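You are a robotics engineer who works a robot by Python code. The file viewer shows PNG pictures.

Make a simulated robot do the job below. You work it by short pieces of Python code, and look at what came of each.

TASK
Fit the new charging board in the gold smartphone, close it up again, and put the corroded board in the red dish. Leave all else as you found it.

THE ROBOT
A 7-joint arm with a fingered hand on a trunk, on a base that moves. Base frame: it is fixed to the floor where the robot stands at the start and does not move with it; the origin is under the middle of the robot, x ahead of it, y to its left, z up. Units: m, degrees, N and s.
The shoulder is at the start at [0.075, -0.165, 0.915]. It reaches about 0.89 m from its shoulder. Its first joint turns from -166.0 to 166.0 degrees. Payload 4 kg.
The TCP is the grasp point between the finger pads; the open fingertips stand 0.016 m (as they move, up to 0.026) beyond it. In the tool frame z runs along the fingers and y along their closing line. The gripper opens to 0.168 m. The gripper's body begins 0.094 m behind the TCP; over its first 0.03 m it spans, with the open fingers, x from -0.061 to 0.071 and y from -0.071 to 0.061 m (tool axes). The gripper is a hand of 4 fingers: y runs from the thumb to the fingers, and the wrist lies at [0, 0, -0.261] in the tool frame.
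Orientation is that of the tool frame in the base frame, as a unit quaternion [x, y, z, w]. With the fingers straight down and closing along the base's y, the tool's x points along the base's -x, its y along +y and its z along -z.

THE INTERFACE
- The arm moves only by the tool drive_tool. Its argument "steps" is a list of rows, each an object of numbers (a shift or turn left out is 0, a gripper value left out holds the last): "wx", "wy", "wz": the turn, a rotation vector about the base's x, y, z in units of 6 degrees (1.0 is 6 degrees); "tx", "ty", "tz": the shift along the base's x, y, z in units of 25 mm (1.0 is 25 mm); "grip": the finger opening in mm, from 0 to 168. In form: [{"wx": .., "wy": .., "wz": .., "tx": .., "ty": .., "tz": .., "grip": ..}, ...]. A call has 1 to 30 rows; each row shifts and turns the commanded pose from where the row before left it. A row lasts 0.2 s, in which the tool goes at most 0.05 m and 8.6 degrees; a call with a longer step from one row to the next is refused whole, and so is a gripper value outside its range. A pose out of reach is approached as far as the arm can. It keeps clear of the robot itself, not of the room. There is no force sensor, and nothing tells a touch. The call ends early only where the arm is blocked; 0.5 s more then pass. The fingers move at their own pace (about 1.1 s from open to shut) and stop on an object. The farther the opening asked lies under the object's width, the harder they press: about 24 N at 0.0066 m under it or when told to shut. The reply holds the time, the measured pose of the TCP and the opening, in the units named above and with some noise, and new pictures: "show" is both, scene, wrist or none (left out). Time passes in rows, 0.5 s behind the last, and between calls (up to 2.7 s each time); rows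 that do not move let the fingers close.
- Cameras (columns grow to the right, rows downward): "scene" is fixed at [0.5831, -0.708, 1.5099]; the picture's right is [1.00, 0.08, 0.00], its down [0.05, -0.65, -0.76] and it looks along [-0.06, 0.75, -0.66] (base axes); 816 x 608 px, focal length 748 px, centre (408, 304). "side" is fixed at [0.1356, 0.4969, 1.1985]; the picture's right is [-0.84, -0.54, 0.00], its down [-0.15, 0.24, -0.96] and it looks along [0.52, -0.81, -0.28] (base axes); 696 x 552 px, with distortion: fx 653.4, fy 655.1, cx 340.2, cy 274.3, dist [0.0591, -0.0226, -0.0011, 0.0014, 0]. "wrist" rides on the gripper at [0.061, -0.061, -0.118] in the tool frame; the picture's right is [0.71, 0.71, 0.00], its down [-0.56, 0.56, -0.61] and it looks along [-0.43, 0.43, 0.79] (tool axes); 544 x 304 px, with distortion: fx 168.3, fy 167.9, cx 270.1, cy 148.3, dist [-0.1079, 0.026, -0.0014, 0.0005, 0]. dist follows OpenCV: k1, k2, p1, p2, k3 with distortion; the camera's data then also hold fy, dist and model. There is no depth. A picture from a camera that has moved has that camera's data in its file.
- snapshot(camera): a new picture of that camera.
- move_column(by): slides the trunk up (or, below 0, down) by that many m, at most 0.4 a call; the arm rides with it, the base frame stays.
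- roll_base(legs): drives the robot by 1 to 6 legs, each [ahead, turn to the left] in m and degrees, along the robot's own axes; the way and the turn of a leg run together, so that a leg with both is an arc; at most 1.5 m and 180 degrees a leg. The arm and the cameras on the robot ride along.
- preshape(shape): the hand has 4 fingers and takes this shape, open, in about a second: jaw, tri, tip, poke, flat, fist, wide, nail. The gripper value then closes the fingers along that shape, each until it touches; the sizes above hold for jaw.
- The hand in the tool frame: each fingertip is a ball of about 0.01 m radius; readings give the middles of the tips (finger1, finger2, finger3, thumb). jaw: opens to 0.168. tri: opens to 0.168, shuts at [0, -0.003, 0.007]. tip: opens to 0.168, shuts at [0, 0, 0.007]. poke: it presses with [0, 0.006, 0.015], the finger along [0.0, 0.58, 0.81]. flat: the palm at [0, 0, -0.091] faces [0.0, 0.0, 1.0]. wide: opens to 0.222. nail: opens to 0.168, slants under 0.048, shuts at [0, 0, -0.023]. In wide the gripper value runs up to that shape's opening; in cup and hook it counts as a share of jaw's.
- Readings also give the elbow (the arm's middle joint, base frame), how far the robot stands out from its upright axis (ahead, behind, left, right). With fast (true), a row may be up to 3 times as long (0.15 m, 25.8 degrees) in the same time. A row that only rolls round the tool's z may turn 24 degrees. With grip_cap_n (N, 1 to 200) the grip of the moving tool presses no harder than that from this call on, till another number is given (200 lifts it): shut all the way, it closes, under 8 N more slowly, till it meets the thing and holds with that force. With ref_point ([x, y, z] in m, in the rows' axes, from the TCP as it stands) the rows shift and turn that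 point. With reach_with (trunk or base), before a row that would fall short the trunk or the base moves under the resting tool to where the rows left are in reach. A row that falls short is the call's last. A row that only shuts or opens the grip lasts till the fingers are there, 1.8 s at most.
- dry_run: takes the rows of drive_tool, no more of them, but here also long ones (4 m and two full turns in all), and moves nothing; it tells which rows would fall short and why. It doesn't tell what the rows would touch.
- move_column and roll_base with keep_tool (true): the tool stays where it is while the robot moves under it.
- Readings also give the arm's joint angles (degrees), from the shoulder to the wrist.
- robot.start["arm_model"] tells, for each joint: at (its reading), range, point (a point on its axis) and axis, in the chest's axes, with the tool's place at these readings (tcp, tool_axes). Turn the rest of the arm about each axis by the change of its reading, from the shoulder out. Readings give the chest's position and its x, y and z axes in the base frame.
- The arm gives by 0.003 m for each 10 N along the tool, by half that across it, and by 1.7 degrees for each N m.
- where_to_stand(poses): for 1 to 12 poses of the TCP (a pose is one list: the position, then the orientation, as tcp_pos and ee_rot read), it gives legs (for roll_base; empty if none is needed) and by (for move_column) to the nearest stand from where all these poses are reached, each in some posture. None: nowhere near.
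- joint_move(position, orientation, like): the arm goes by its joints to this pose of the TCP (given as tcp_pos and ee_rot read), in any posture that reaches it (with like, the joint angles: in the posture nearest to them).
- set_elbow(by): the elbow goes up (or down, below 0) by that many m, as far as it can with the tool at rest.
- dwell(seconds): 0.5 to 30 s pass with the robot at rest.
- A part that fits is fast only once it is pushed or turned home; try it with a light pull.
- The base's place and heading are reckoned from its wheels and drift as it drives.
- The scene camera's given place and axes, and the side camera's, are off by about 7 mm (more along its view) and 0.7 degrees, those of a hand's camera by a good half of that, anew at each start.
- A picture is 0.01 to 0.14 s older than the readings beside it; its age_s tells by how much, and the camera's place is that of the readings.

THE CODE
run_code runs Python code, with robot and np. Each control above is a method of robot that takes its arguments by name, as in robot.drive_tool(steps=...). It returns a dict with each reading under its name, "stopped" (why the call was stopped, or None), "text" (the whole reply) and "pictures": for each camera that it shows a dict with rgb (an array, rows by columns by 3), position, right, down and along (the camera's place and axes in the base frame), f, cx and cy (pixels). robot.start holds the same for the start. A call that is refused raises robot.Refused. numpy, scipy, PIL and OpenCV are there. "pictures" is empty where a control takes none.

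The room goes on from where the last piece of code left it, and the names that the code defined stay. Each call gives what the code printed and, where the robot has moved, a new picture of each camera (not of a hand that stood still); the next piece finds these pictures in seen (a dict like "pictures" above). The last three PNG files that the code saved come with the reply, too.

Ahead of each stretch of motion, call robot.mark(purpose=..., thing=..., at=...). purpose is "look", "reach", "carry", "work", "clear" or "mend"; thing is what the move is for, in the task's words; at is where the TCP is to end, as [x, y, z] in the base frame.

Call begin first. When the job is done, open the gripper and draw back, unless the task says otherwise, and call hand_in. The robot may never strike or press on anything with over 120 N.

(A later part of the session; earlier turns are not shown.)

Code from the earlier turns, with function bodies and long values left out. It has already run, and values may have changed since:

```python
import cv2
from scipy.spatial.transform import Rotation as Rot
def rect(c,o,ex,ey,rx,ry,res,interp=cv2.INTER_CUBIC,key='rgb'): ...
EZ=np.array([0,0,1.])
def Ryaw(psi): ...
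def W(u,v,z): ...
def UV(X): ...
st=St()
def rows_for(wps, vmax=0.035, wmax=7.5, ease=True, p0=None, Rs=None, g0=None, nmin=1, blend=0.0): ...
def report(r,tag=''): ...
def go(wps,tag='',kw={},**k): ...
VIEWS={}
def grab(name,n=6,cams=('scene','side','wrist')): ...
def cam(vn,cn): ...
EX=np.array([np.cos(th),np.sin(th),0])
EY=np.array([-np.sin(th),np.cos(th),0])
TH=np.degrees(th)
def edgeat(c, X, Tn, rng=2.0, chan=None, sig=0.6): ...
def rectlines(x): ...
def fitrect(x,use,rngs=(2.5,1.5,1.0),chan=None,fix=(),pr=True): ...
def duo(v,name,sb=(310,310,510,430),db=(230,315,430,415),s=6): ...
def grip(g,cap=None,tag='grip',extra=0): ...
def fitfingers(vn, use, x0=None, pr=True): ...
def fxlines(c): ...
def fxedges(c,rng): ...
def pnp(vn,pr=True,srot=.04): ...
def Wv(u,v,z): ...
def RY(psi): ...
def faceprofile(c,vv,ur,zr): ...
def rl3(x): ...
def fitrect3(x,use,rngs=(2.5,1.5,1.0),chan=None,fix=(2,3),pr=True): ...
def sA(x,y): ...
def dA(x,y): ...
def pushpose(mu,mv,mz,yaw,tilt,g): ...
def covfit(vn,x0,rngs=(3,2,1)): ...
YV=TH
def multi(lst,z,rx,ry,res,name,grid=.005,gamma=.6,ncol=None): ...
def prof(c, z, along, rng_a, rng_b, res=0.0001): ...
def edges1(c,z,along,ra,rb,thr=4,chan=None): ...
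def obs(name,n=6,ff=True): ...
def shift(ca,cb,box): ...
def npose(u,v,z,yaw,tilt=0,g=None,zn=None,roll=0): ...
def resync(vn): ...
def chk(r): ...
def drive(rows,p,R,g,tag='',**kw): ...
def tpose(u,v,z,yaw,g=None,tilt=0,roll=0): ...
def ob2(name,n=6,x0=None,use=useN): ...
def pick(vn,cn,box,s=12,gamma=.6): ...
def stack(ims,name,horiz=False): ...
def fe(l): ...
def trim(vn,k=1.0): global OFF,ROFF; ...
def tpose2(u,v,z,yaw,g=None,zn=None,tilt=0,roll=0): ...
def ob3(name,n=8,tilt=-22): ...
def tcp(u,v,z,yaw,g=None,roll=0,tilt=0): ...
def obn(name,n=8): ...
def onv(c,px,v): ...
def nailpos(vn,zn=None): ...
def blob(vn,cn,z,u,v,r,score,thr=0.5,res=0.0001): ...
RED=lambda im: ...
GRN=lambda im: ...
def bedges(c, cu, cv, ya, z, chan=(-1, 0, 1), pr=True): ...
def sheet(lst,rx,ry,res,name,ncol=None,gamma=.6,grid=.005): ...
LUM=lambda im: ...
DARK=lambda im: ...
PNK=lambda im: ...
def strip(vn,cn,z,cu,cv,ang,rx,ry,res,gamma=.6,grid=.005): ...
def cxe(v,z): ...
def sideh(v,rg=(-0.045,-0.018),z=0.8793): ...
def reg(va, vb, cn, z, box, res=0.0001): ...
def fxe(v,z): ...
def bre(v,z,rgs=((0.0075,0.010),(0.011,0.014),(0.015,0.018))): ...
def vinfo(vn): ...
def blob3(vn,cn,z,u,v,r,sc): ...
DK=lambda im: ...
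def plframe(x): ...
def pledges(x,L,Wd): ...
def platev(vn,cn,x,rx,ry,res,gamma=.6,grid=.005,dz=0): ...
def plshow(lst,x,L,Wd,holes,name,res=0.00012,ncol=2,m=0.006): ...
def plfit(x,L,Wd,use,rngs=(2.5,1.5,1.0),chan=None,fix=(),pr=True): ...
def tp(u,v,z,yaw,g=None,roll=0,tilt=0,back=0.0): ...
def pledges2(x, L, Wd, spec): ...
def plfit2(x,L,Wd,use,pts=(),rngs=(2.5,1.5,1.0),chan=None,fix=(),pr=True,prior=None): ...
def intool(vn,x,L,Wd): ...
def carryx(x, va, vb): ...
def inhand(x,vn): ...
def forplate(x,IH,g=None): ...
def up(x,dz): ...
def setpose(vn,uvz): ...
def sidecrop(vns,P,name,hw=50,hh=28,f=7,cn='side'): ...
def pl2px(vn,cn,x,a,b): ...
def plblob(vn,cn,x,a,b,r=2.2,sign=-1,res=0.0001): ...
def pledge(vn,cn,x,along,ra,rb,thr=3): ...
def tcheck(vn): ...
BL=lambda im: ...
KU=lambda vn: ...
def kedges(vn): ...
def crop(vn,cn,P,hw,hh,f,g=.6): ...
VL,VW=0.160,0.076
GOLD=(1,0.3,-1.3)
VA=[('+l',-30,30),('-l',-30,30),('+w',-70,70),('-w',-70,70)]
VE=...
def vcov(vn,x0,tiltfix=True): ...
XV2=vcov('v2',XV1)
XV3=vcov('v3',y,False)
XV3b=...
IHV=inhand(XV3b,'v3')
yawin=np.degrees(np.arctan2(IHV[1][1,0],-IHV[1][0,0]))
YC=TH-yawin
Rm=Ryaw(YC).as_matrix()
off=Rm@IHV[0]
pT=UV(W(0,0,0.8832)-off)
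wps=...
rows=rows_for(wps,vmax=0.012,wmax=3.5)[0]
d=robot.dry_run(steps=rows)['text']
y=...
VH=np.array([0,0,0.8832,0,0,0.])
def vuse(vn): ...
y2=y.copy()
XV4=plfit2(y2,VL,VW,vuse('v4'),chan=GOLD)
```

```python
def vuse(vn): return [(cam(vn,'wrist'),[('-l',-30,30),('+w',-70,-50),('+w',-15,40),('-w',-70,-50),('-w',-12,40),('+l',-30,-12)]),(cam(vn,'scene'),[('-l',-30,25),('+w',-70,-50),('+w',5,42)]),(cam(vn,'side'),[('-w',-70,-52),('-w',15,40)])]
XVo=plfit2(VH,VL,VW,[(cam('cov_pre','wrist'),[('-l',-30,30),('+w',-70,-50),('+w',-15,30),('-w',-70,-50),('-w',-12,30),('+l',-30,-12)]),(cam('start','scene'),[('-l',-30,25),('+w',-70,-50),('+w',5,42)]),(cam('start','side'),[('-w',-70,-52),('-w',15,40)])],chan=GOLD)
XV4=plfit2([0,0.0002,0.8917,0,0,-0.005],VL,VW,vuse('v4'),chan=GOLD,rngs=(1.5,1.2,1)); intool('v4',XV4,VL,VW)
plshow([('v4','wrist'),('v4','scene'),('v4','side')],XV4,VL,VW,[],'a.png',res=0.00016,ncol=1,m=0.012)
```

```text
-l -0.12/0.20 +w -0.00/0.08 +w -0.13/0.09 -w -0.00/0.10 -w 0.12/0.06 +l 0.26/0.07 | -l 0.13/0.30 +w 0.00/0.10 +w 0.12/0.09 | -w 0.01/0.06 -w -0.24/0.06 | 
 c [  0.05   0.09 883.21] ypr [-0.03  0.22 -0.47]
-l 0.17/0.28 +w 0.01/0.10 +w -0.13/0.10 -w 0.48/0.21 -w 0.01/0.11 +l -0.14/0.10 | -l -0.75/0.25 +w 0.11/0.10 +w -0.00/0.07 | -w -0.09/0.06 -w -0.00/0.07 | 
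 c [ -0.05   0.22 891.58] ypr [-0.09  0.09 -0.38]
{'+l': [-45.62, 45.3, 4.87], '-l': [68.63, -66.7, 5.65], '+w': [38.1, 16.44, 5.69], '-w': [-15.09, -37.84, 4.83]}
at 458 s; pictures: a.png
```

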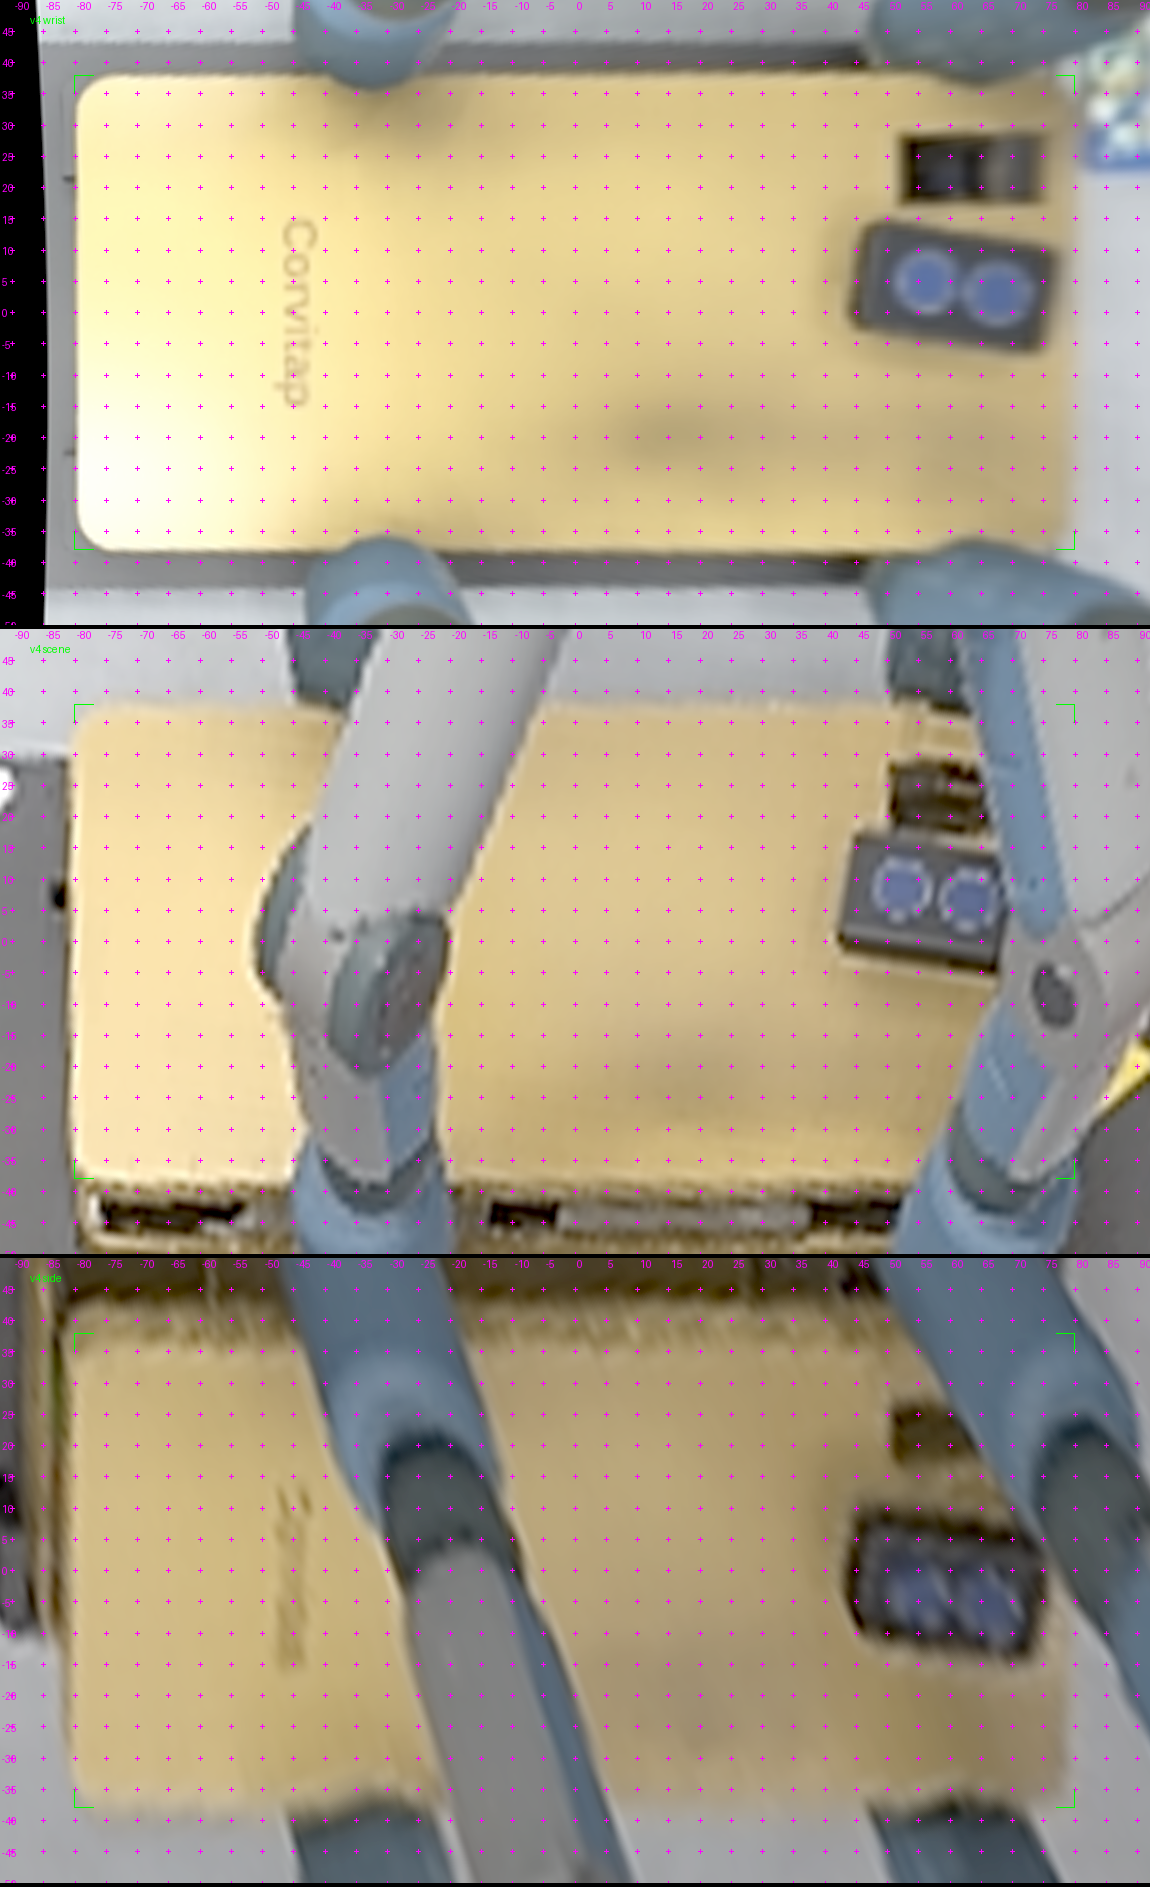

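```python
def plreg(va,xa,vb,xb,cn,rx,ry,res=0.0001,m=0.003):
    def im(vn,x,mm):
        C,e1,e2,n=plframe(x); I=rect(cam(vn,cn),C,e1,e2,(rx[0]/1e3-mm,rx[1]/1e3+mm),(ry[0]/1e3-mm,ry[1]/1e3+mm),res,key='f32').astype(np.float32).mean(2)
        I=np.log(I+5); return I-cv2.GaussianBlur(I,(0,0),30)
    M=cv2.matchTemplate(im(vb,xb,m),im(va,xa,0),cv2.TM_CCOEFF_NORMED); _,mx,_,loc=cv2.minMaxLoc(M)
    return round((loc[0]*res-m)*1000,2),round(-(loc[1]*res-m)*1000,2),round(mx,2)
def vcheck(vn,z):
    x=np.r_[0,0,z,0,0,0]
    print('logo wrist',plreg('cov_pre',VH,vn,x,'wrist',(-50,-38),(-17,17)),'side',plreg('start',VH,vn,x,'side',(-51,-40),(-19,4)))
    for v,xx in (('start',VH),(vn,x)):
        print(v,'scene -l',pledge(v,'scene',xx,'w',(-30,-5),(-84,-76),25),'+w',pledge(v,'scene',xx,'l',(-70,-50),(34,42),6),pledge(v,'scene',xx,'l',(5,42),(34,42),6),'side -l',pledge(v,'side',xx,'w',(-30,20),(-85,-76),6))
    for v,xx in (('cov_pre',VH),(vn,x)):
        print(v,'wrist -l',pledge(v,'wrist',xx,'w',(-20,20),(-84,-76),25),'w',[pledge(v,'wrist',xx,'l',a,b,25) for a in ((-72,-62),(0,28)) for b in ((34,42),(-42,-34))])
vcheck('v4',0.89158)
print(fe([(a,b) for a,b in pledge('v4','wrist',np.r_[0,0,0.8747,0,0,0],'w',(26,34),(-90,-78),3)]),pledge('cov_pre','wrist',np.r_[0,0,0.8747,0,0,0],'w',(26,34),(-90,-78),3))
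```

```text
logo wrist (-0.2, 0.1, 0.92) side (-1.0, 0.2, 0.95)
start scene -l [(-81.1, -27), (-79.5, 129), (-78.0, -31)] +w [(35.0, 14), (37.1, -52), (39.2, 39), (41.2, -9)] [(35.0, 16), (37.1, -52), (39.2, 41), (41.2, -9)] side -l [(-84.2, 10), (-82.3, 9), (-79.6, 61), (-77.8, -9)]
v4 scene -l [(-82.3, -28), (-80.7, 123)] +w [(37.7, -6)] [(38.0, -10)] side -l [(-84.0, -22), (-80.7, 40), (-78.9, -6)]
cov_pre wrist -l [(-79.7, 118)] w [[(37.8, -94)], [(-37.8, 115)], [(38.1, -70)], [(-38.0, 71)]]
v4 wrist -l [(-79.7, 140)] w [[(38.1, -115)], [(-37.6, 142)], [(38.3, -61)], [(-37.9, 61)]]
[(-84.1, -4), (-83.1, 7), (-82.0, -9), (-80.8, 133), (-79.8, -15)] [(-87.5, -3), (-86.4, -3), (-84.7, -20), (-83.9, 28), (-81.7, -3), (-80.2, -29), (-79.0, 136)]
at 458 s; pictures: none, as the robot has not moved
```

```python
go([(st.p+EX*0.0014-EY*0.0001-EZ*0.0052,None,None)],'down',vmax=0.002)
grab('v5',8); pnp('v5'); vinfo('v5')
y=XV4.copy(); y[2]-=0.005
XV5=plfit2(y,VL,VW,vuse('v5'),chan=GOLD,rngs=(1.5,1.2,1)); intool('v5',XV5,VL,VW); vcheck('v5',XV5[2])
stack([crop('start','side',W(0,0,0.885),100,35,7),crop('v5','side',W(0,0,0.885),100,35,7),crop('v5','scene',W(0,0,0.885),100,40,7)],'c.png')
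```

```text
down t 459.5 stop None uvz [ 17.9  -1.1 892.9] err [ 0.05 -1.05 -0.16] rot [0.   0.2  0.08] open 0.1096
   tips [[66.8, -0.7, 6.4], [-0.1, 65.1, 6.6], [-64.7, 0.9, 7.0], [0.3, -64.0, 6.9]]
   j [1.5, 15.3, 5.5, 111.9, -0.4, 62.9, -74.7]
v5 n [('+u', 6), ('+v', 16), ('-v', 17)] rms 0.2 dv [ 0.   -0.02  0.01] [ 2.  -0.9 -0.5] sd [0.47 0.13 0.18] 
    TCP [ 18.95  -0.42 892.22] -cmd [ 1.12 -0.37 -0.84] rot [0.   0.1  0.02]
v5 cmd [ 17.8  -0.  893.1] g 111 pose [ 18.9  -0.4 892.2] dv yaw -44.5 z-axis [-0.003  0.004] op 0.1096 [[65.1, 6.6], [-64.0, 6.9]]
-l -0.36/0.75 +w -0.24/0.11 +w -0.12/0.07 -w 0.26/0.11 -w 0.00/0.13 +l 0.98/0.00 | -l 0.10/0.14 +w 0.13/0.06 +w 0.13/0.07 | -w -0.14/0.06 -w -0.13/0.08 | 
 c [  0.29  -0.01 887.15] ypr [ 0.1   0.2  -0.14]
{'+l': [-43.38, 43.39, 4.64], '-l': [70.52, -68.98, 5.6], '+w': [40.25, 14.26, 5.37], '-w': [-13.12, -39.85, 4.87]}
logo wrist (3.0, -0.1, 0.92) side (0.5, 0.2, 0.95)
start scene -l [(-81.1, -27), (-79.5, 129), (-78.0, -31)] +w [(35.0, 14), (37.1, -52), (39.2, 39), (41.2, -9)] [(35.0, 16), (37.1, -52), (39.2, 41), (41.2, -9)] side -l [(-84.2, 10), (-82.3, 9), (-79.6, 61), (-77.8, -9)]
v5 scene -l [(-79.3, 118), (-77.7, -25)] +w [(37.5, -7)] [(37.9, -15)] side -l [(-83.7, 20), (-81.7, -25), (-79.4, 59), (-77.5, -9)]
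cov_pre wrist -l [(-79.7, 118)] w [[(37.8, -94)], [(-37.8, 115)], [(38.1, -70)], [(-38.0, 71)]]
v5 wrist -l [(-76.5, 134)] w [[(37.8, -113)], [(-37.8, 146)], [(38.0, -60)], [(-38.0, 64)]]
at 460 s; pictures: scene, wrist, side, c.png
```

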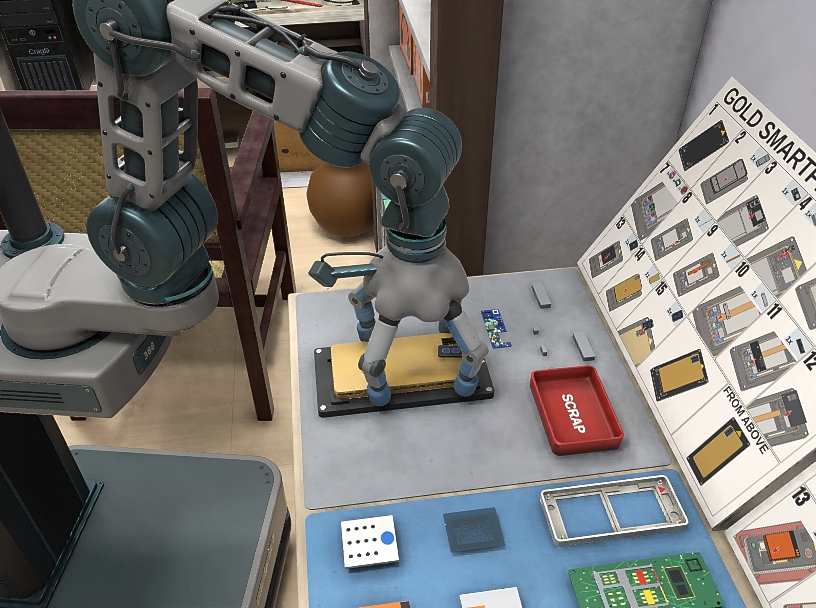

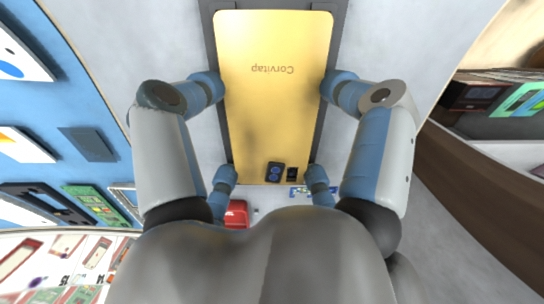

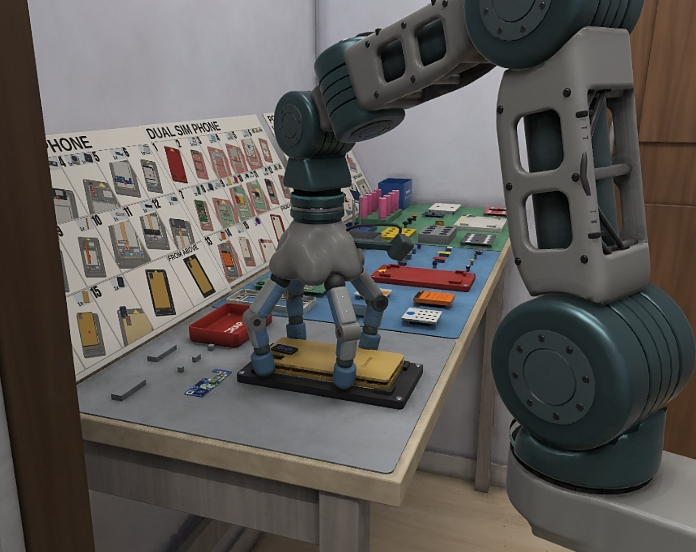

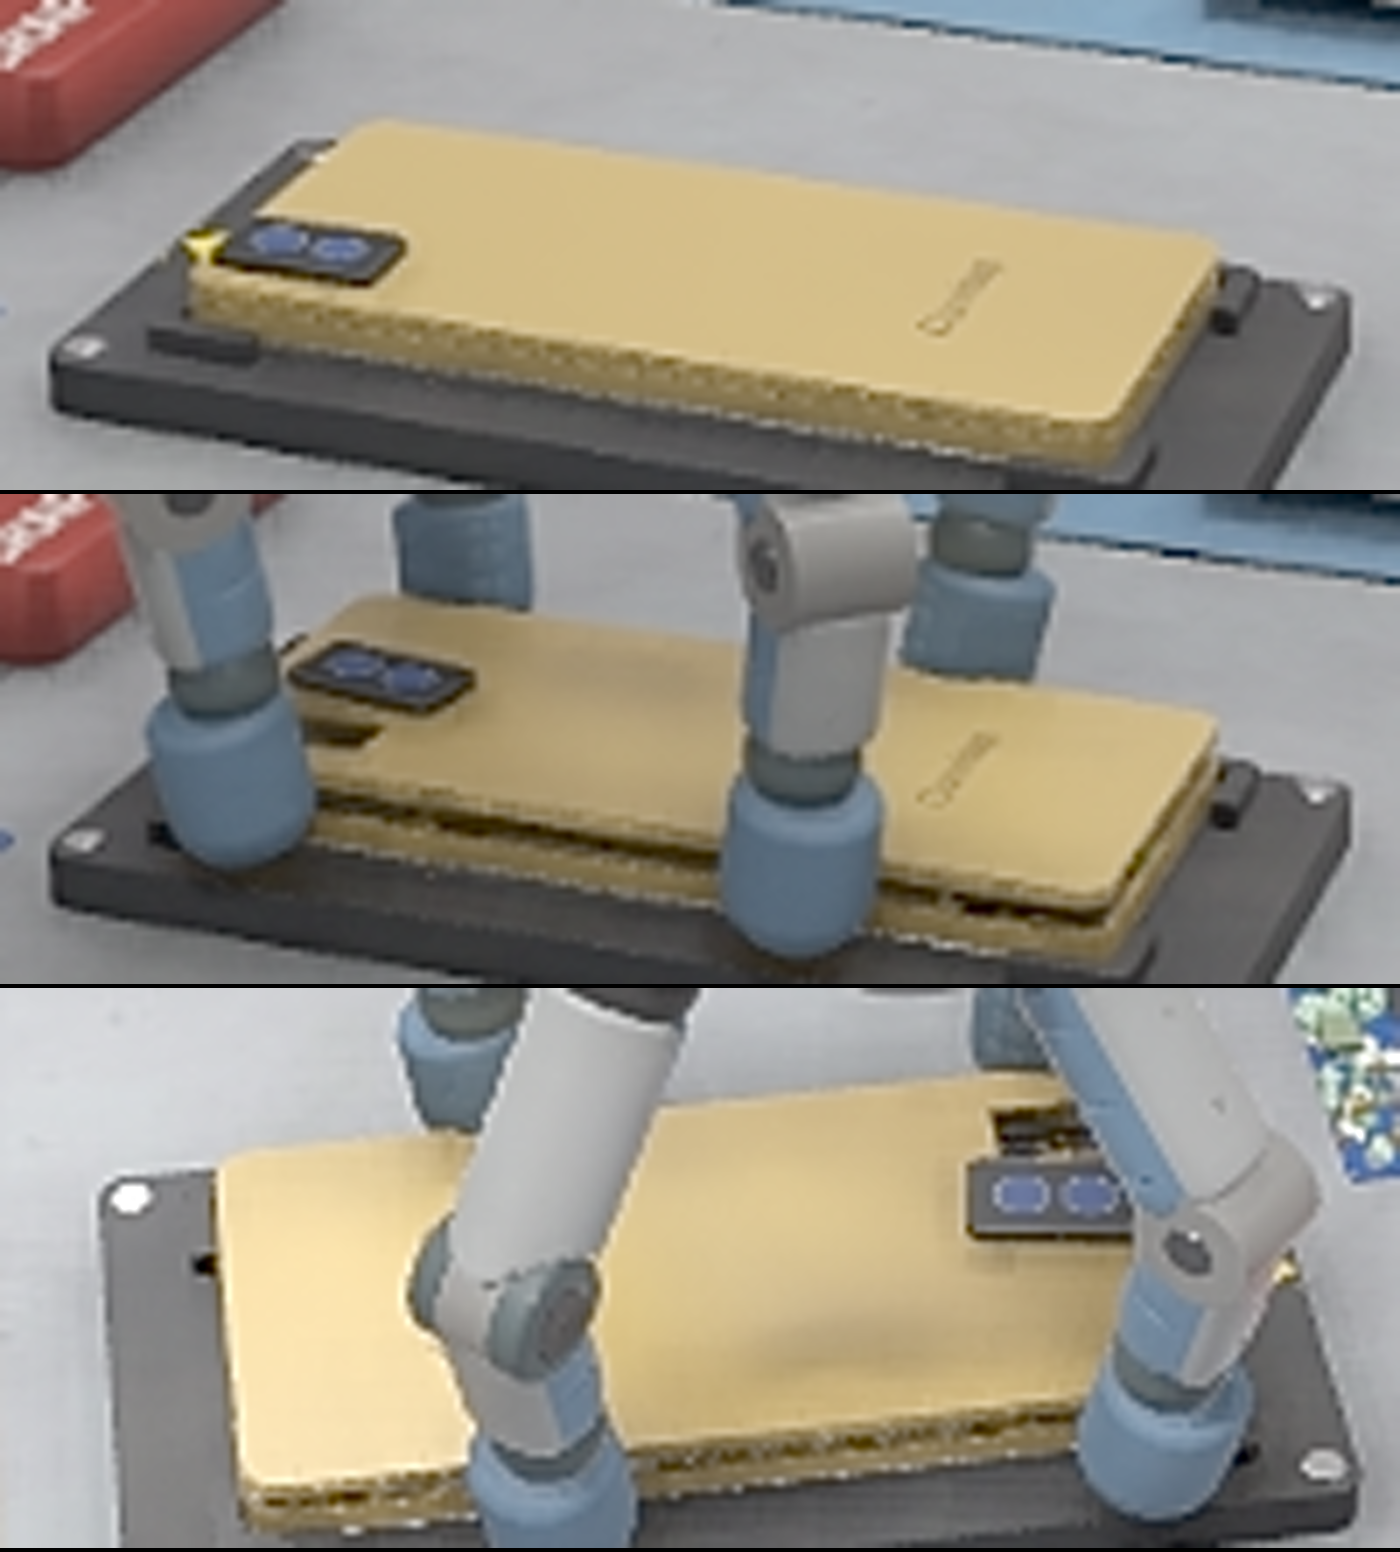

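```python
go([(st.p-EX*0.0001-EZ*0.0046,None,None)],'seat',vmax=0.0015)
def vfix(vn,z0):
    grab(vn,8); pnp(vn); vinfo(vn); print('   tips',np.round(np.array(VIEWS[vn]['r']['fingertips'])*1000,1).tolist())
    u=vuse(vn); u[0]=(u[0][0],u[0][1][1:5])
    x=plfit2([0,0,z0,0,0.002,-0.005],VL,VW,u,chan=GOLD,rngs=(1.5,1.2,1)); vcheck(vn,x[2])
    stack([crop('start','side',W(0,0,0.885),100,35,7),crop(vn,'side',W(0,0,0.885),100,35,7),crop('start','scene',W(0,0,0.885),100,40,7),crop(vn,'scene',W(0,0,0.885),100,40,7)],'c.png'); return x
XV6=vfix('v6',0.8836)
```

```text
seat t 461.2 stop None uvz [ 15.7   0.2 888.6] err [-2.02  0.26  0.14] rot [-0.01 -0.27  0.08] open 0.1101
   tips [[66.8, -0.7, 6.4], [-0.4, 65.5, 6.0], [-66.4, 0.1, 6.6], [0.3, -64.0, 6.9]]
   j [1.5, 15.4, 5.3, 112.7, -0.6, 61.8, -74.6]
v6 n [('+v', 16), ('-v', 16)] rms 0.12 dv [-0.   -0.   -0.02] [ 0.1 -0.6 -0.2] sd [0.78 0.19 0.18] 
    TCP [ 15.88  -0.27 889.12] -cmd [-1.85 -0.23  0.66] rot [-0.06 -0.36  0.12]
v6 cmd [ 17.7  -0.  888.5] g 111 pose [ 15.9  -0.3 889.1] dv yaw -44.4 z-axis [0.005 0.001] op 0.1101 [[65.5, 6.0], [-64.0, 6.9]]
   tips [[66.8, -0.7, 6.4], [-0.4, 65.5, 6.0], [-66.4, 0.1, 6.6], [0.3, -64.0, 6.9]]
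+w -0.13/0.12 +w -0.12/0.11 -w 0.23/0.18 -w 0.01/0.10 | -l 0.01/0.26 +w 0.01/0.10 +w 0.12/0.07 | -w -0.14/0.06 -w 0.01/0.10 | 
 c [  0.31   0.03 884.33] ypr [ 0.09  0.49 -0.31]
logo wrist (0.0, -0.1, 0.9) side (0.0, 0.3, 0.97)
start scene -l [(-81.1, -27), (-79.5, 129), (-78.0, -31)] +w [(35.0, 14), (37.1, -52), (39.2, 39), (41.2, -9)] [(35.0, 16), (37.1, -52), (39.2, 41), (41.2, -9)] side -l [(-84.2, 10), (-82.3, 9), (-79.6, 61), (-77.8, -9)]
v6 scene -l [(-81.0, -26), (-79.4, 130), (-77.9, -31)] +w [] [(35.6, 6), (37.9, -20), (40.4, 7)] side -l [(-84.6, 8), (-82.8, 9), (-81.5, -11), (-79.8, 64), (-78.0, -10)]
cov_pre wrist -l [(-79.7, 118)] w [[(37.8, -94)], [(-37.8, 115)], [(38.1, -70)], [(-38.0, 71)]]
v6 wrist -l [(-79.3, 146)] w [[(37.6, -119)], [(-37.7, 141)], [(38.0, -60)], [(-38.0, 64)]]
at 461 s; pictures: scene, wrist, side
```

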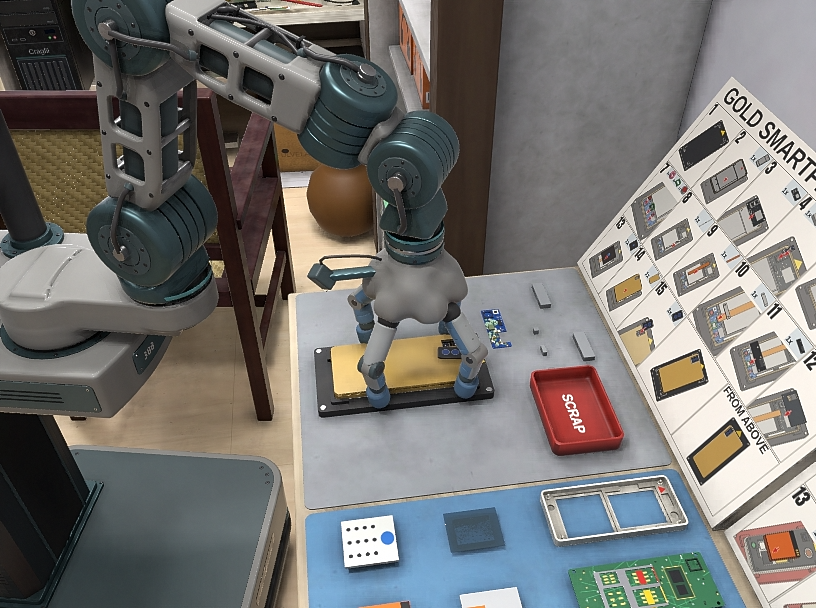

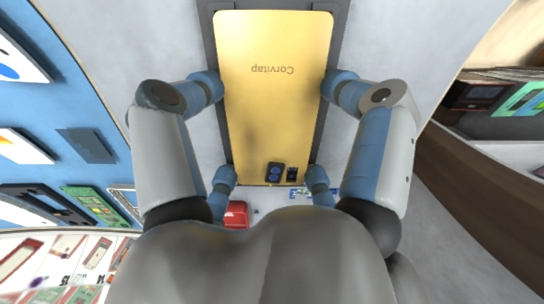

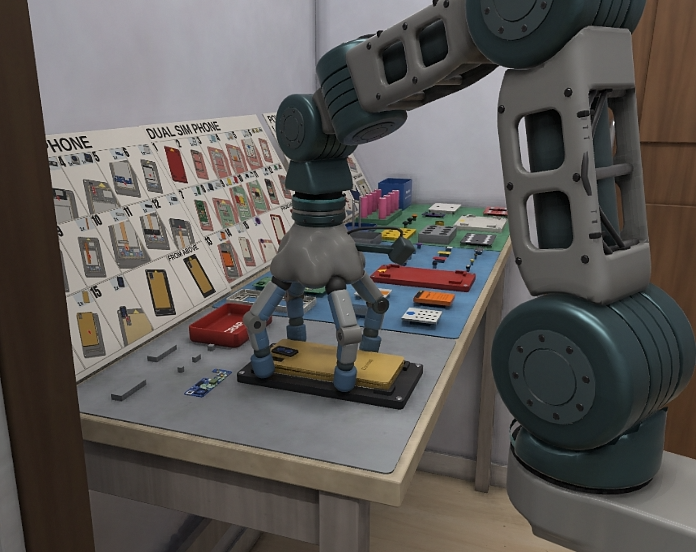

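```python
robot.mark(purpose='clear',thing='back cover',at=[float(a) for a in st.p])
d=EZ*0.0008-EX*0.0006
rows=[dict(tx=float(d[0]/.025),ty=float(d[1]/.025),tz=float(d[2]/.025)),dict(grip=118.0,tx=0.0),dict(grip=124.0,tx=0.0),dict(tx=0.0)]
drive(rows,st.p+d,st.R,124,'open')
XV7=vfix('v7',0.8836)
stack([crop('start','side',W(0,0,0.885),100,35,7),crop('v7','side',W(0,0,0.885),100,35,7),crop('start','scene',W(0,0,0.885),100,40,7),crop('v7','scene',W(0,0,0.885),100,40,7)],'d.png')
```

```text
open t 462.8 stop None uvz [ 15.1   0.3 887.9] err [-2.    0.39 -1.36] rot [ 0.05 -0.05  0.08] open 0.1245
   tips [[71.3, 0.2, 6.7], [-0.1, 72.7, 6.8], [-72.9, -0.1, 6.4], [-0.1, -70.6, 6.7]]
   j [1.4, 15.3, 5.6, 112.6, -0.4, 61.9, -74.7]
v7 n [('+u', 4), ('+v', 18), ('-v', 18)] rms 0.16 dv [-0.    0.    0.02] [-0.4 -1.8 -0.4] sd [0.41 0.12 0.17] 
    TCP [ 16.1   -0.14 888.13] -cmd [-1.03 -0.09 -1.13] rot [-0.07 -0.09  0.03]
v7 cmd [ 17.1  -0.  889.3] g 124 pose [ 16.1  -0.1 888.1] dv yaw -44.5 z-axis [0.    0.002] op 0.1245 [[72.7, 6.8], [-70.6, 6.7]]
   tips [[71.3, 0.2, 6.7], [-0.1, 72.7, 6.8], [-72.9, -0.1, 6.4], [-0.1, -70.6, 6.7]]
+w -0.16/0.11 +w -0.12/0.09 -w 0.26/0.18 -w 0.00/0.09 | -l 0.01/0.21 +w 0.08/0.08 +w 0.06/0.06 | -w -0.13/0.06 -w 0.00/0.10 | 
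 c [ -0.1    0.01 884.24] ypr [-0.    0.01 -0.62]
logo wrist (-0.2, -0.1, 0.9) side (-0.2, -0.4, 0.95)
start scene -l [(-81.1, -27), (-79.5, 129), (-78.0, -31)] +w [(35.0, 14), (37.1, -52), (39.2, 39), (41.2, -9)] [(35.0, 16), (37.1, -52), (39.2, 41), (41.2, -9)] side -l [(-84.2, 10), (-82.3, 9), (-79.6, 61), (-77.8, -9)]
v7 scene -l [(-81.6, -25), (-80.0, 116), (-78.3, -25)] +w [] [(35.2, 6), (37.5, -20), (39.9, 7)] side -l [(-84.6, 9), (-83.1, 7), (-81.8, -8), (-80.1, 60), (-78.2, -8)]
cov_pre wrist -l [(-79.7, 118)] w [[(37.8, -94)], [(-37.8, 115)], [(38.1, -70)], [(-38.0, 71)]]
v7 wrist -l [(-79.7, 152)] w [[(37.8, -125)], [(-37.8, 144)], [(37.9, -63)], [(-38.1, 66)]]
at 463 s; pictures: scene, wrist, side
```

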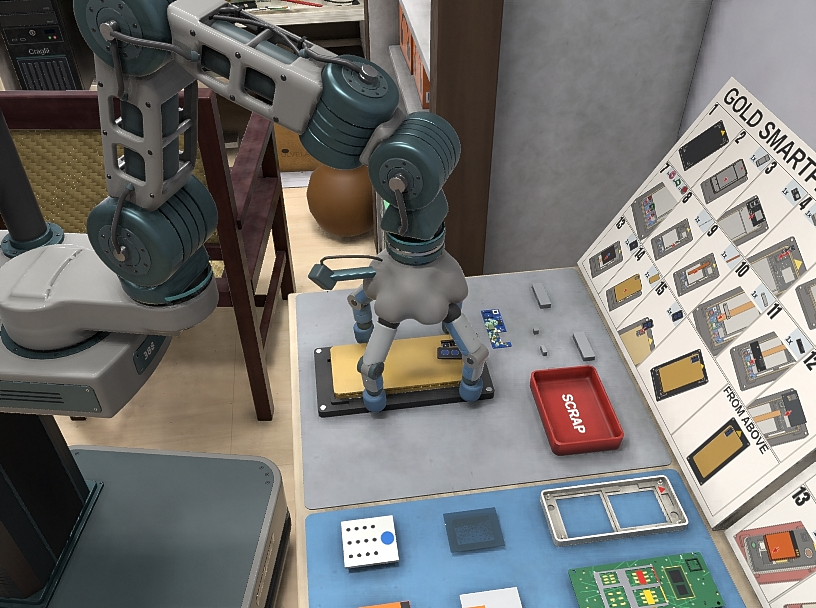

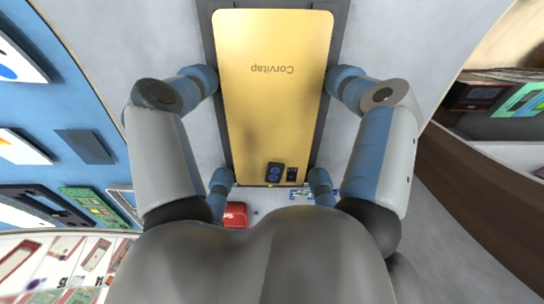

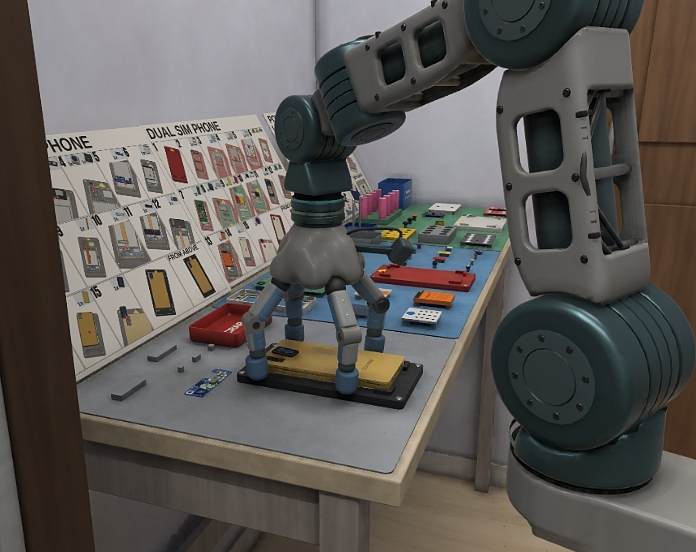

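```python
OFF=EX*0.0012+EY*0.0001+EZ*0.0009
robot.mark(purpose='work',thing='back cover',at=[float(a) for a in W(0,0,0.9007)])
go([(st.p+EZ*0.017,None,124),tcp(0.0,0.0,0.9075,YC,68)],'over',kw=dict(grip_cap_n=25),vmax=0.006)
drive([dict(tx=0.0)],st.p,st.R,68,'settle')
go([tcp(0.0,0.0,0.8895,YC)],'press',vmax=0.003)
def vfix2(vn,z0):
    grab(vn,8); pnp(vn); vinfo(vn); print('   tips',np.round(np.array(VIEWS[vn]['r']['fingertips'])*1000,1).tolist())
    for v in ('start','v7',vn):
        print(v,'side -w',[pledge(v,'side',VH,'l',a,(-46,-32),3) for a in ((-72,-55),(55,72))],'+w',[pledge(v,'side',VH,'l',a,(30,42),5) for a in ((-72,-55),)])
    stack([crop('start','side',W(0,0,0.885),100,35,7),crop('v7','side',W(0,0,0.885),100,35,7),crop(vn,'side',W(0,0,0.885),100,35,7)],'c.png')
vfix2('v8',0.8832)
```

```text
over t 464.9 stop None uvz [  0.7  -1.1 907.1] err [-0.45 -1.21 -1.3 ] rot [ 0.13 -0.19 -0.03] open 0.0683
   tips [[44.0, -0.2, 5.8], [0.3, 43.0, 5.3], [-42.9, -0.1, 6.3], [0.2, -43.1, 7.1]]
   j [2.2, 15.7, 1.2, 113.9, -0.4, 65.0, -75.7]
settle t 465.4 stop None uvz [  0.8  -1.  907.2] err [-0.43 -1.11 -1.2 ] rot [ 0.05 -0.05 -0.03] open 0.0691
   tips [[43.0, 0.0, 6.2], [0.7, 43.1, 7.0], [-43.7, -0.1, 6.2], [-0.1, -44.0, 6.1]]
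   j [2.2, 15.7, 1.2, 113.8, -0.4, 65.1, -75.7]
press t 467.6 stop None uvz [ -1.   -1.  899.3] err [-2.18 -1.13  8.9 ] rot [-0.75  0.06 -0.28] open 0.0646
   tips [[34.0, 0.5, 4.1], [-0.2, 34.9, 4.4], [-33.3, -0.2, 4.2], [-0.6, -41.1, 5.0]]
   j [2.0, 15.2, 2.0, 114.8, 1.1, 63.2, -76.3]
v8 n [('+u', 3), ('-u', 25), ('+v', 14), ('-v', 15)] rms 0.15 dv [-0.    0.01  0.02] [-0.4 -1.5 -0.4] sd [0.06 0.08 0.19] 
    TCP [ -1.32  -1.78 898.82] -cmd [-2.52 -1.88  8.42] rot [-0.75 -0.16 -0.27]
v8 cmd [  1.2   0.1 890.4] g 68 pose [ -1.3  -1.8 898.8] dv yaw -44.8 z-axis [-0.001 -0.01 ] op 0.0646 [[34.9, 4.4], [-41.1, 5.0]]
   tips [[34.0, 0.5, 4.1], [-0.2, 34.9, 4.4], [-33.3, -0.2, 4.2], [-0.6, -41.1, 5.0]]
start side -w [[(-38.4, 3)], [(-38.0, 3)]] +w [[(33.8, 5), (37.3, -24)]]
v7 side -w [[(-40.9, 5)], [(-45.3, -4), (-41.0, 18), (-36.8, -4)]] +w [[(35.3, -20), (41.0, -12)]]
v8 side -w [[(-38.3, 4)], [(-45.6, -3)]] +w [[(37.5, -13)]]
at 468 s; pictures: scene, wrist, side, c.png
```

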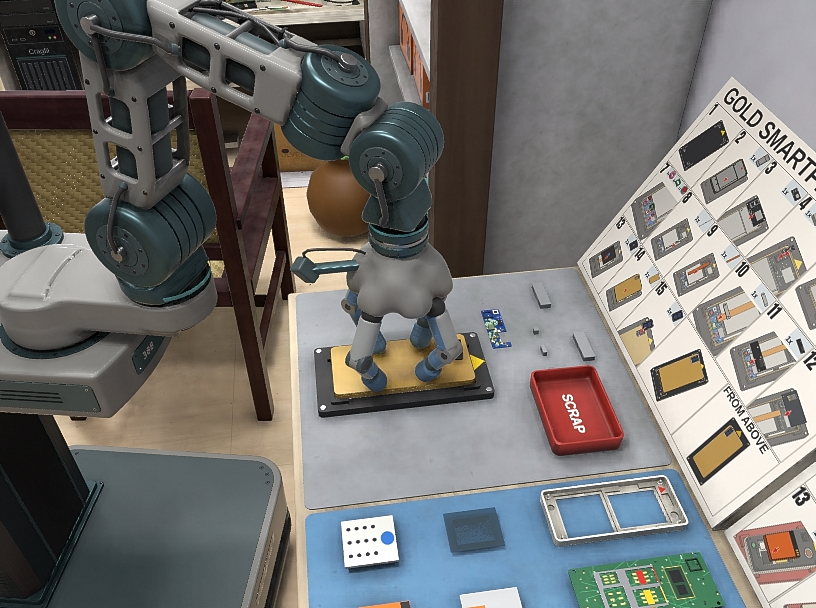

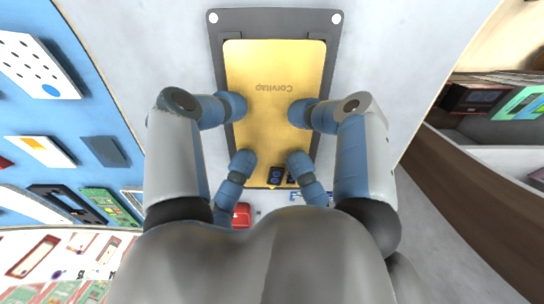

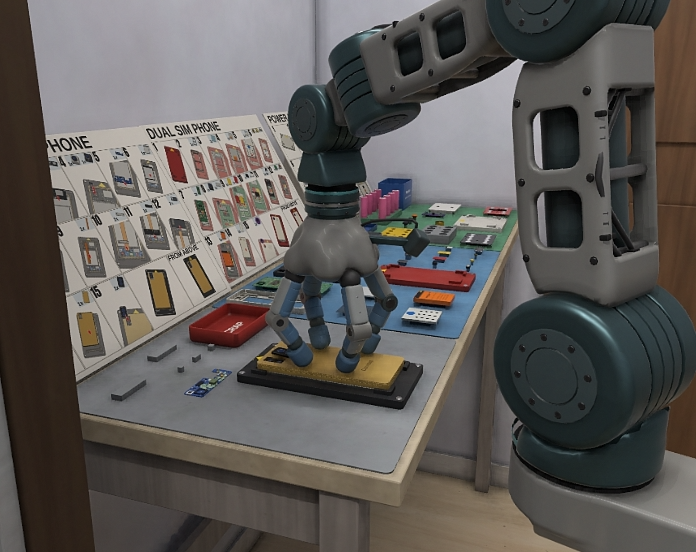

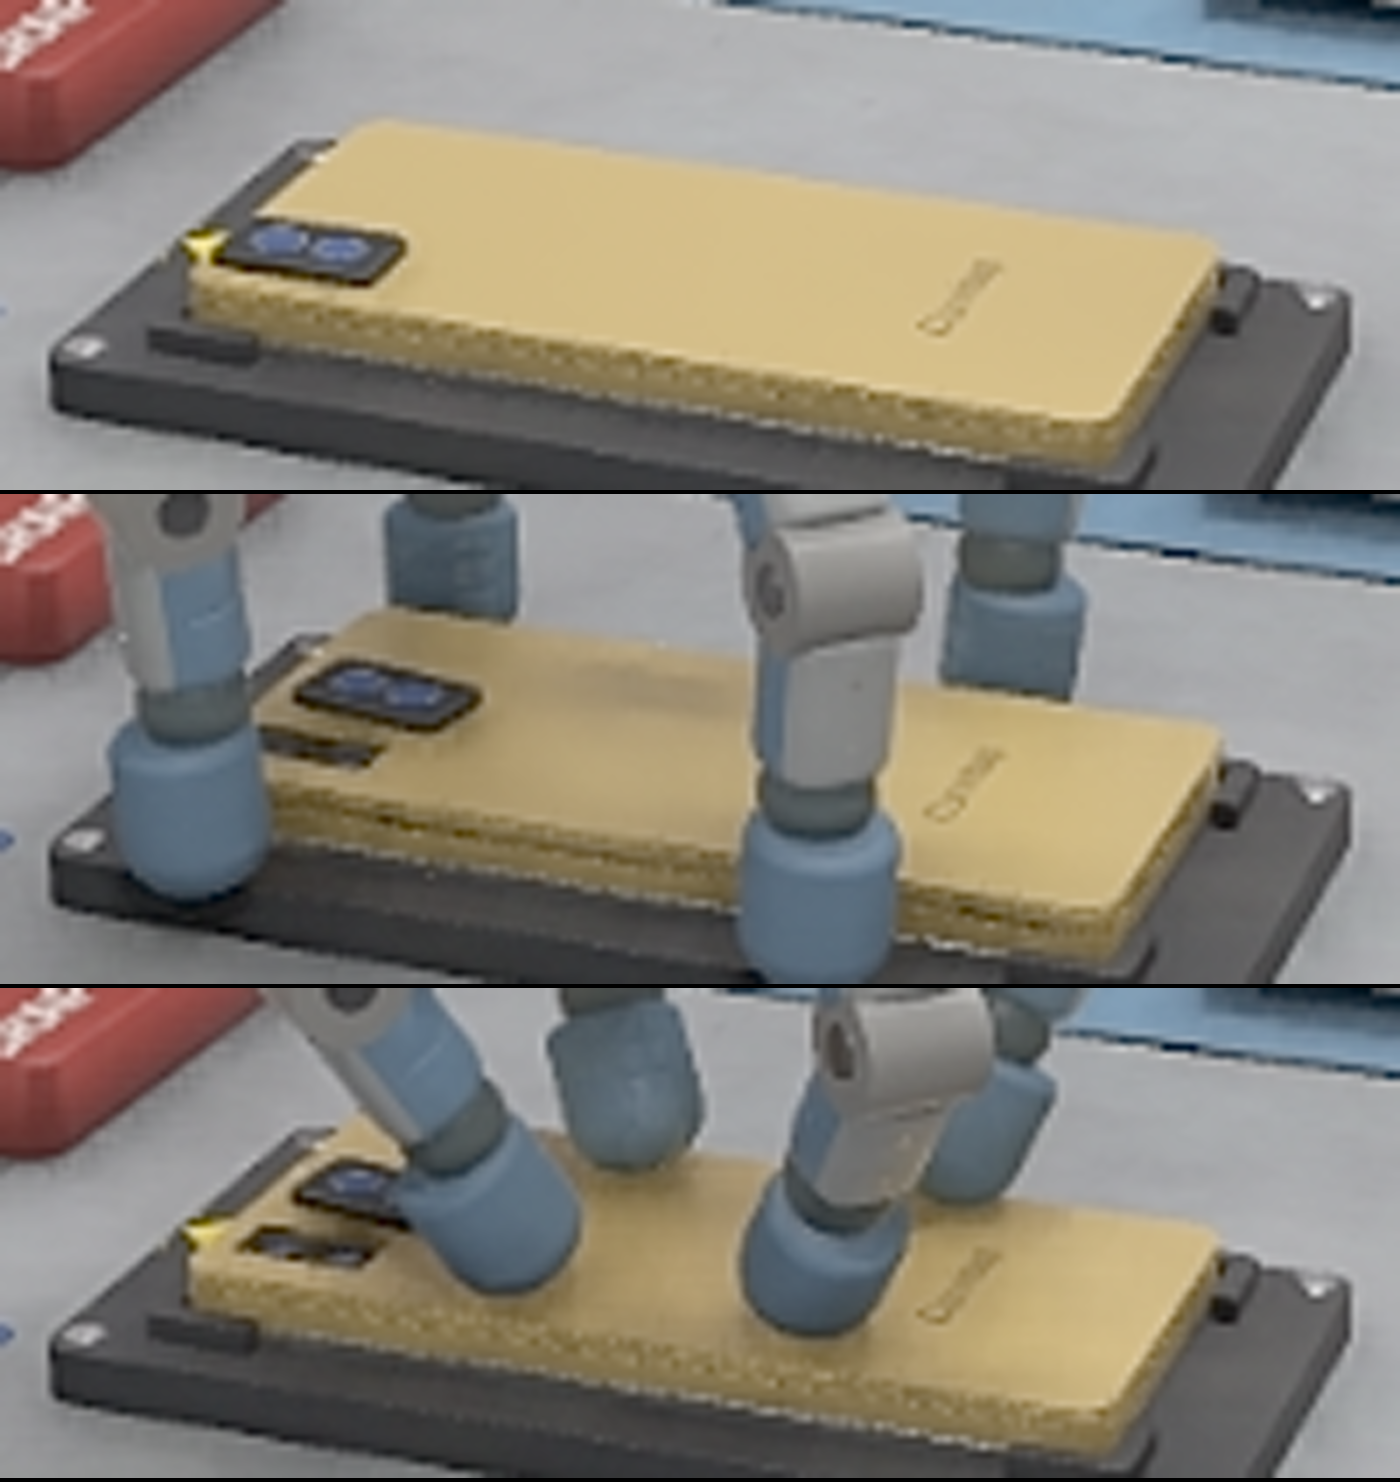

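```python
robot.mark(purpose='reach',thing='lens cover',at=[float(a) for a in W(0.059,0.004,0.903)])
go([tcp(0.0,0.0,0.909,YC),tcp(0.025,0.002,0.923,YC-18)],'up',vmax=0.015)
r=robot.preshape(shape='tip'); st.g=168; report(r,'tip')
grab('l0',8); pnp('l0'); vinfo('l0')
for v in ('start','v7','l0'):
    print(v,'side -w',[pledge(v,'side',VH,'l',a,(-46,-32),2) for a in ((-72,-55),(-20,10),(55,72))],'+w',[pledge(v,'side',VH,'l',a,(30,42),5) for a in ((-72,-55),)])
vcheck('l0',0.8832)
stack([crop('start','side',W(0,0,0.885),100,35,7),crop('l0','side',W(0,0,0.885),100,35,7),crop('l0','scene',W(0,0,0.885),100,40,7)],'c.png')
sheet([('start','scene',0.886),('start','side',0.886),('cov_pre','wrist',0.886),('l0','scene',0.887),('l0','side',0.887),('l0','wrist',0.887)],(0.035,0.085),(-0.015,0.04),0.0001,'a.png',ncol=3)
```

```text
up t 469.3 stop None uvz [ 24.3   1.4 922.9] err [-1.93 -0.75 -1.  ] rot [-0.41 -0.   -0.03] open 0.069
   tips [[42.8, 0.3, 6.5], [0.0, 44.3, 5.6], [-43.7, 0.4, 6.5], [0.4, -43.2, 5.5]]
   j [-0.9, 17.3, 5.1, 106.1, 0.6, 68.9, -57.2]
tip t 470.2 stop None uvz [ 24.3   1.2 922.8] err [-1.85 -0.87 -1.1 ] rot [-0.26  0.05  0.07] open 0.1676
   tips [[117.7, -0.1, -8.7], [0.1, 92.7, 7.4], [-118.6, 0.5, -8.6], [-0.5, -91.4, 7.1]]
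l0 n [('+u', 18), ('+v', 22), ('-v', 22)] rms 0.12 dv [-0.01  0.02 -0.  ] [-1.6 -2.1  0.2] sd [0.28 0.1  0.23] 
    TCP [ 25.14   1.51 922.13] -cmd [-1.06 -0.59 -1.77] rot [-0.39 -0.13  0.19]
l0 cmd [ 26.2   2.1 923.9] g 168 pose [ 25.1   1.5 922.1] dv yaw -62.3 z-axis [-0.    -0.003] op 0.1676 [[92.7, 7.4], [-91.4, 7.1]]
start side -w [[(-38.4, 3)], [(-38.3, 3)], [(-38.0, 3)]] +w [[(33.8, 5), (37.3, -24)]]
v7 side -w [[(-45.4, -2), (-40.9, 5)], [], [(-45.3, -4), (-41.0, 18), (-36.8, -4)]] +w [[(35.3, -20), (41.0, -12)]]
l0 side -w [[(-43.0, -2), (-38.7, 3)], [(-38.3, 5), (-33.9, -2)], [(-42.9, -2), (-37.9, 8), (-33.5, -2)]] +w [[(37.4, -23)]]
logo wrist (0.4, -0.0, 0.93) side (0.0, 0.1, 0.98)
start scene -l [(-81.1, -27), (-79.5, 129), (-78.0, -31)] +w [(35.0, 14), (37.1, -52), (39.2, 39), (41.2, -9)] [(35.0, 16), (37.1, -52), (39.2, 41), (41.2, -9)] side -l [(-84.2, 10), (-82.3, 9), (-79.6, 61), (-77.8, -9)]
l0 scene -l [(-81.1, -26), (-79.5, 129), (-78.0, -32)] +w [(35.0, 8), (37.1, -30), (39.1, 22), (41.3, -6)] [(35.0, 14), (37.1, -45), (39.2, 33), (41.2, -7)] side -l [(-84.3, 11), (-82.4, 7), (-79.7, 58), (-77.9, -8)]
cov_pre wrist -l [(-79.7, 118)] w [[(37.8, -94)], [(-37.8, 115)], [(38.1, -70)], [(-38.0, 71)]]
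l0 wrist -l [(-78.9, 130)] w [[(38.0, -111)], [(-37.7, 89)], [(37.9, -73)], [(-37.9, 74)]]
at 470 s; pictures: scene, wrist, side, c.png, a.png
```

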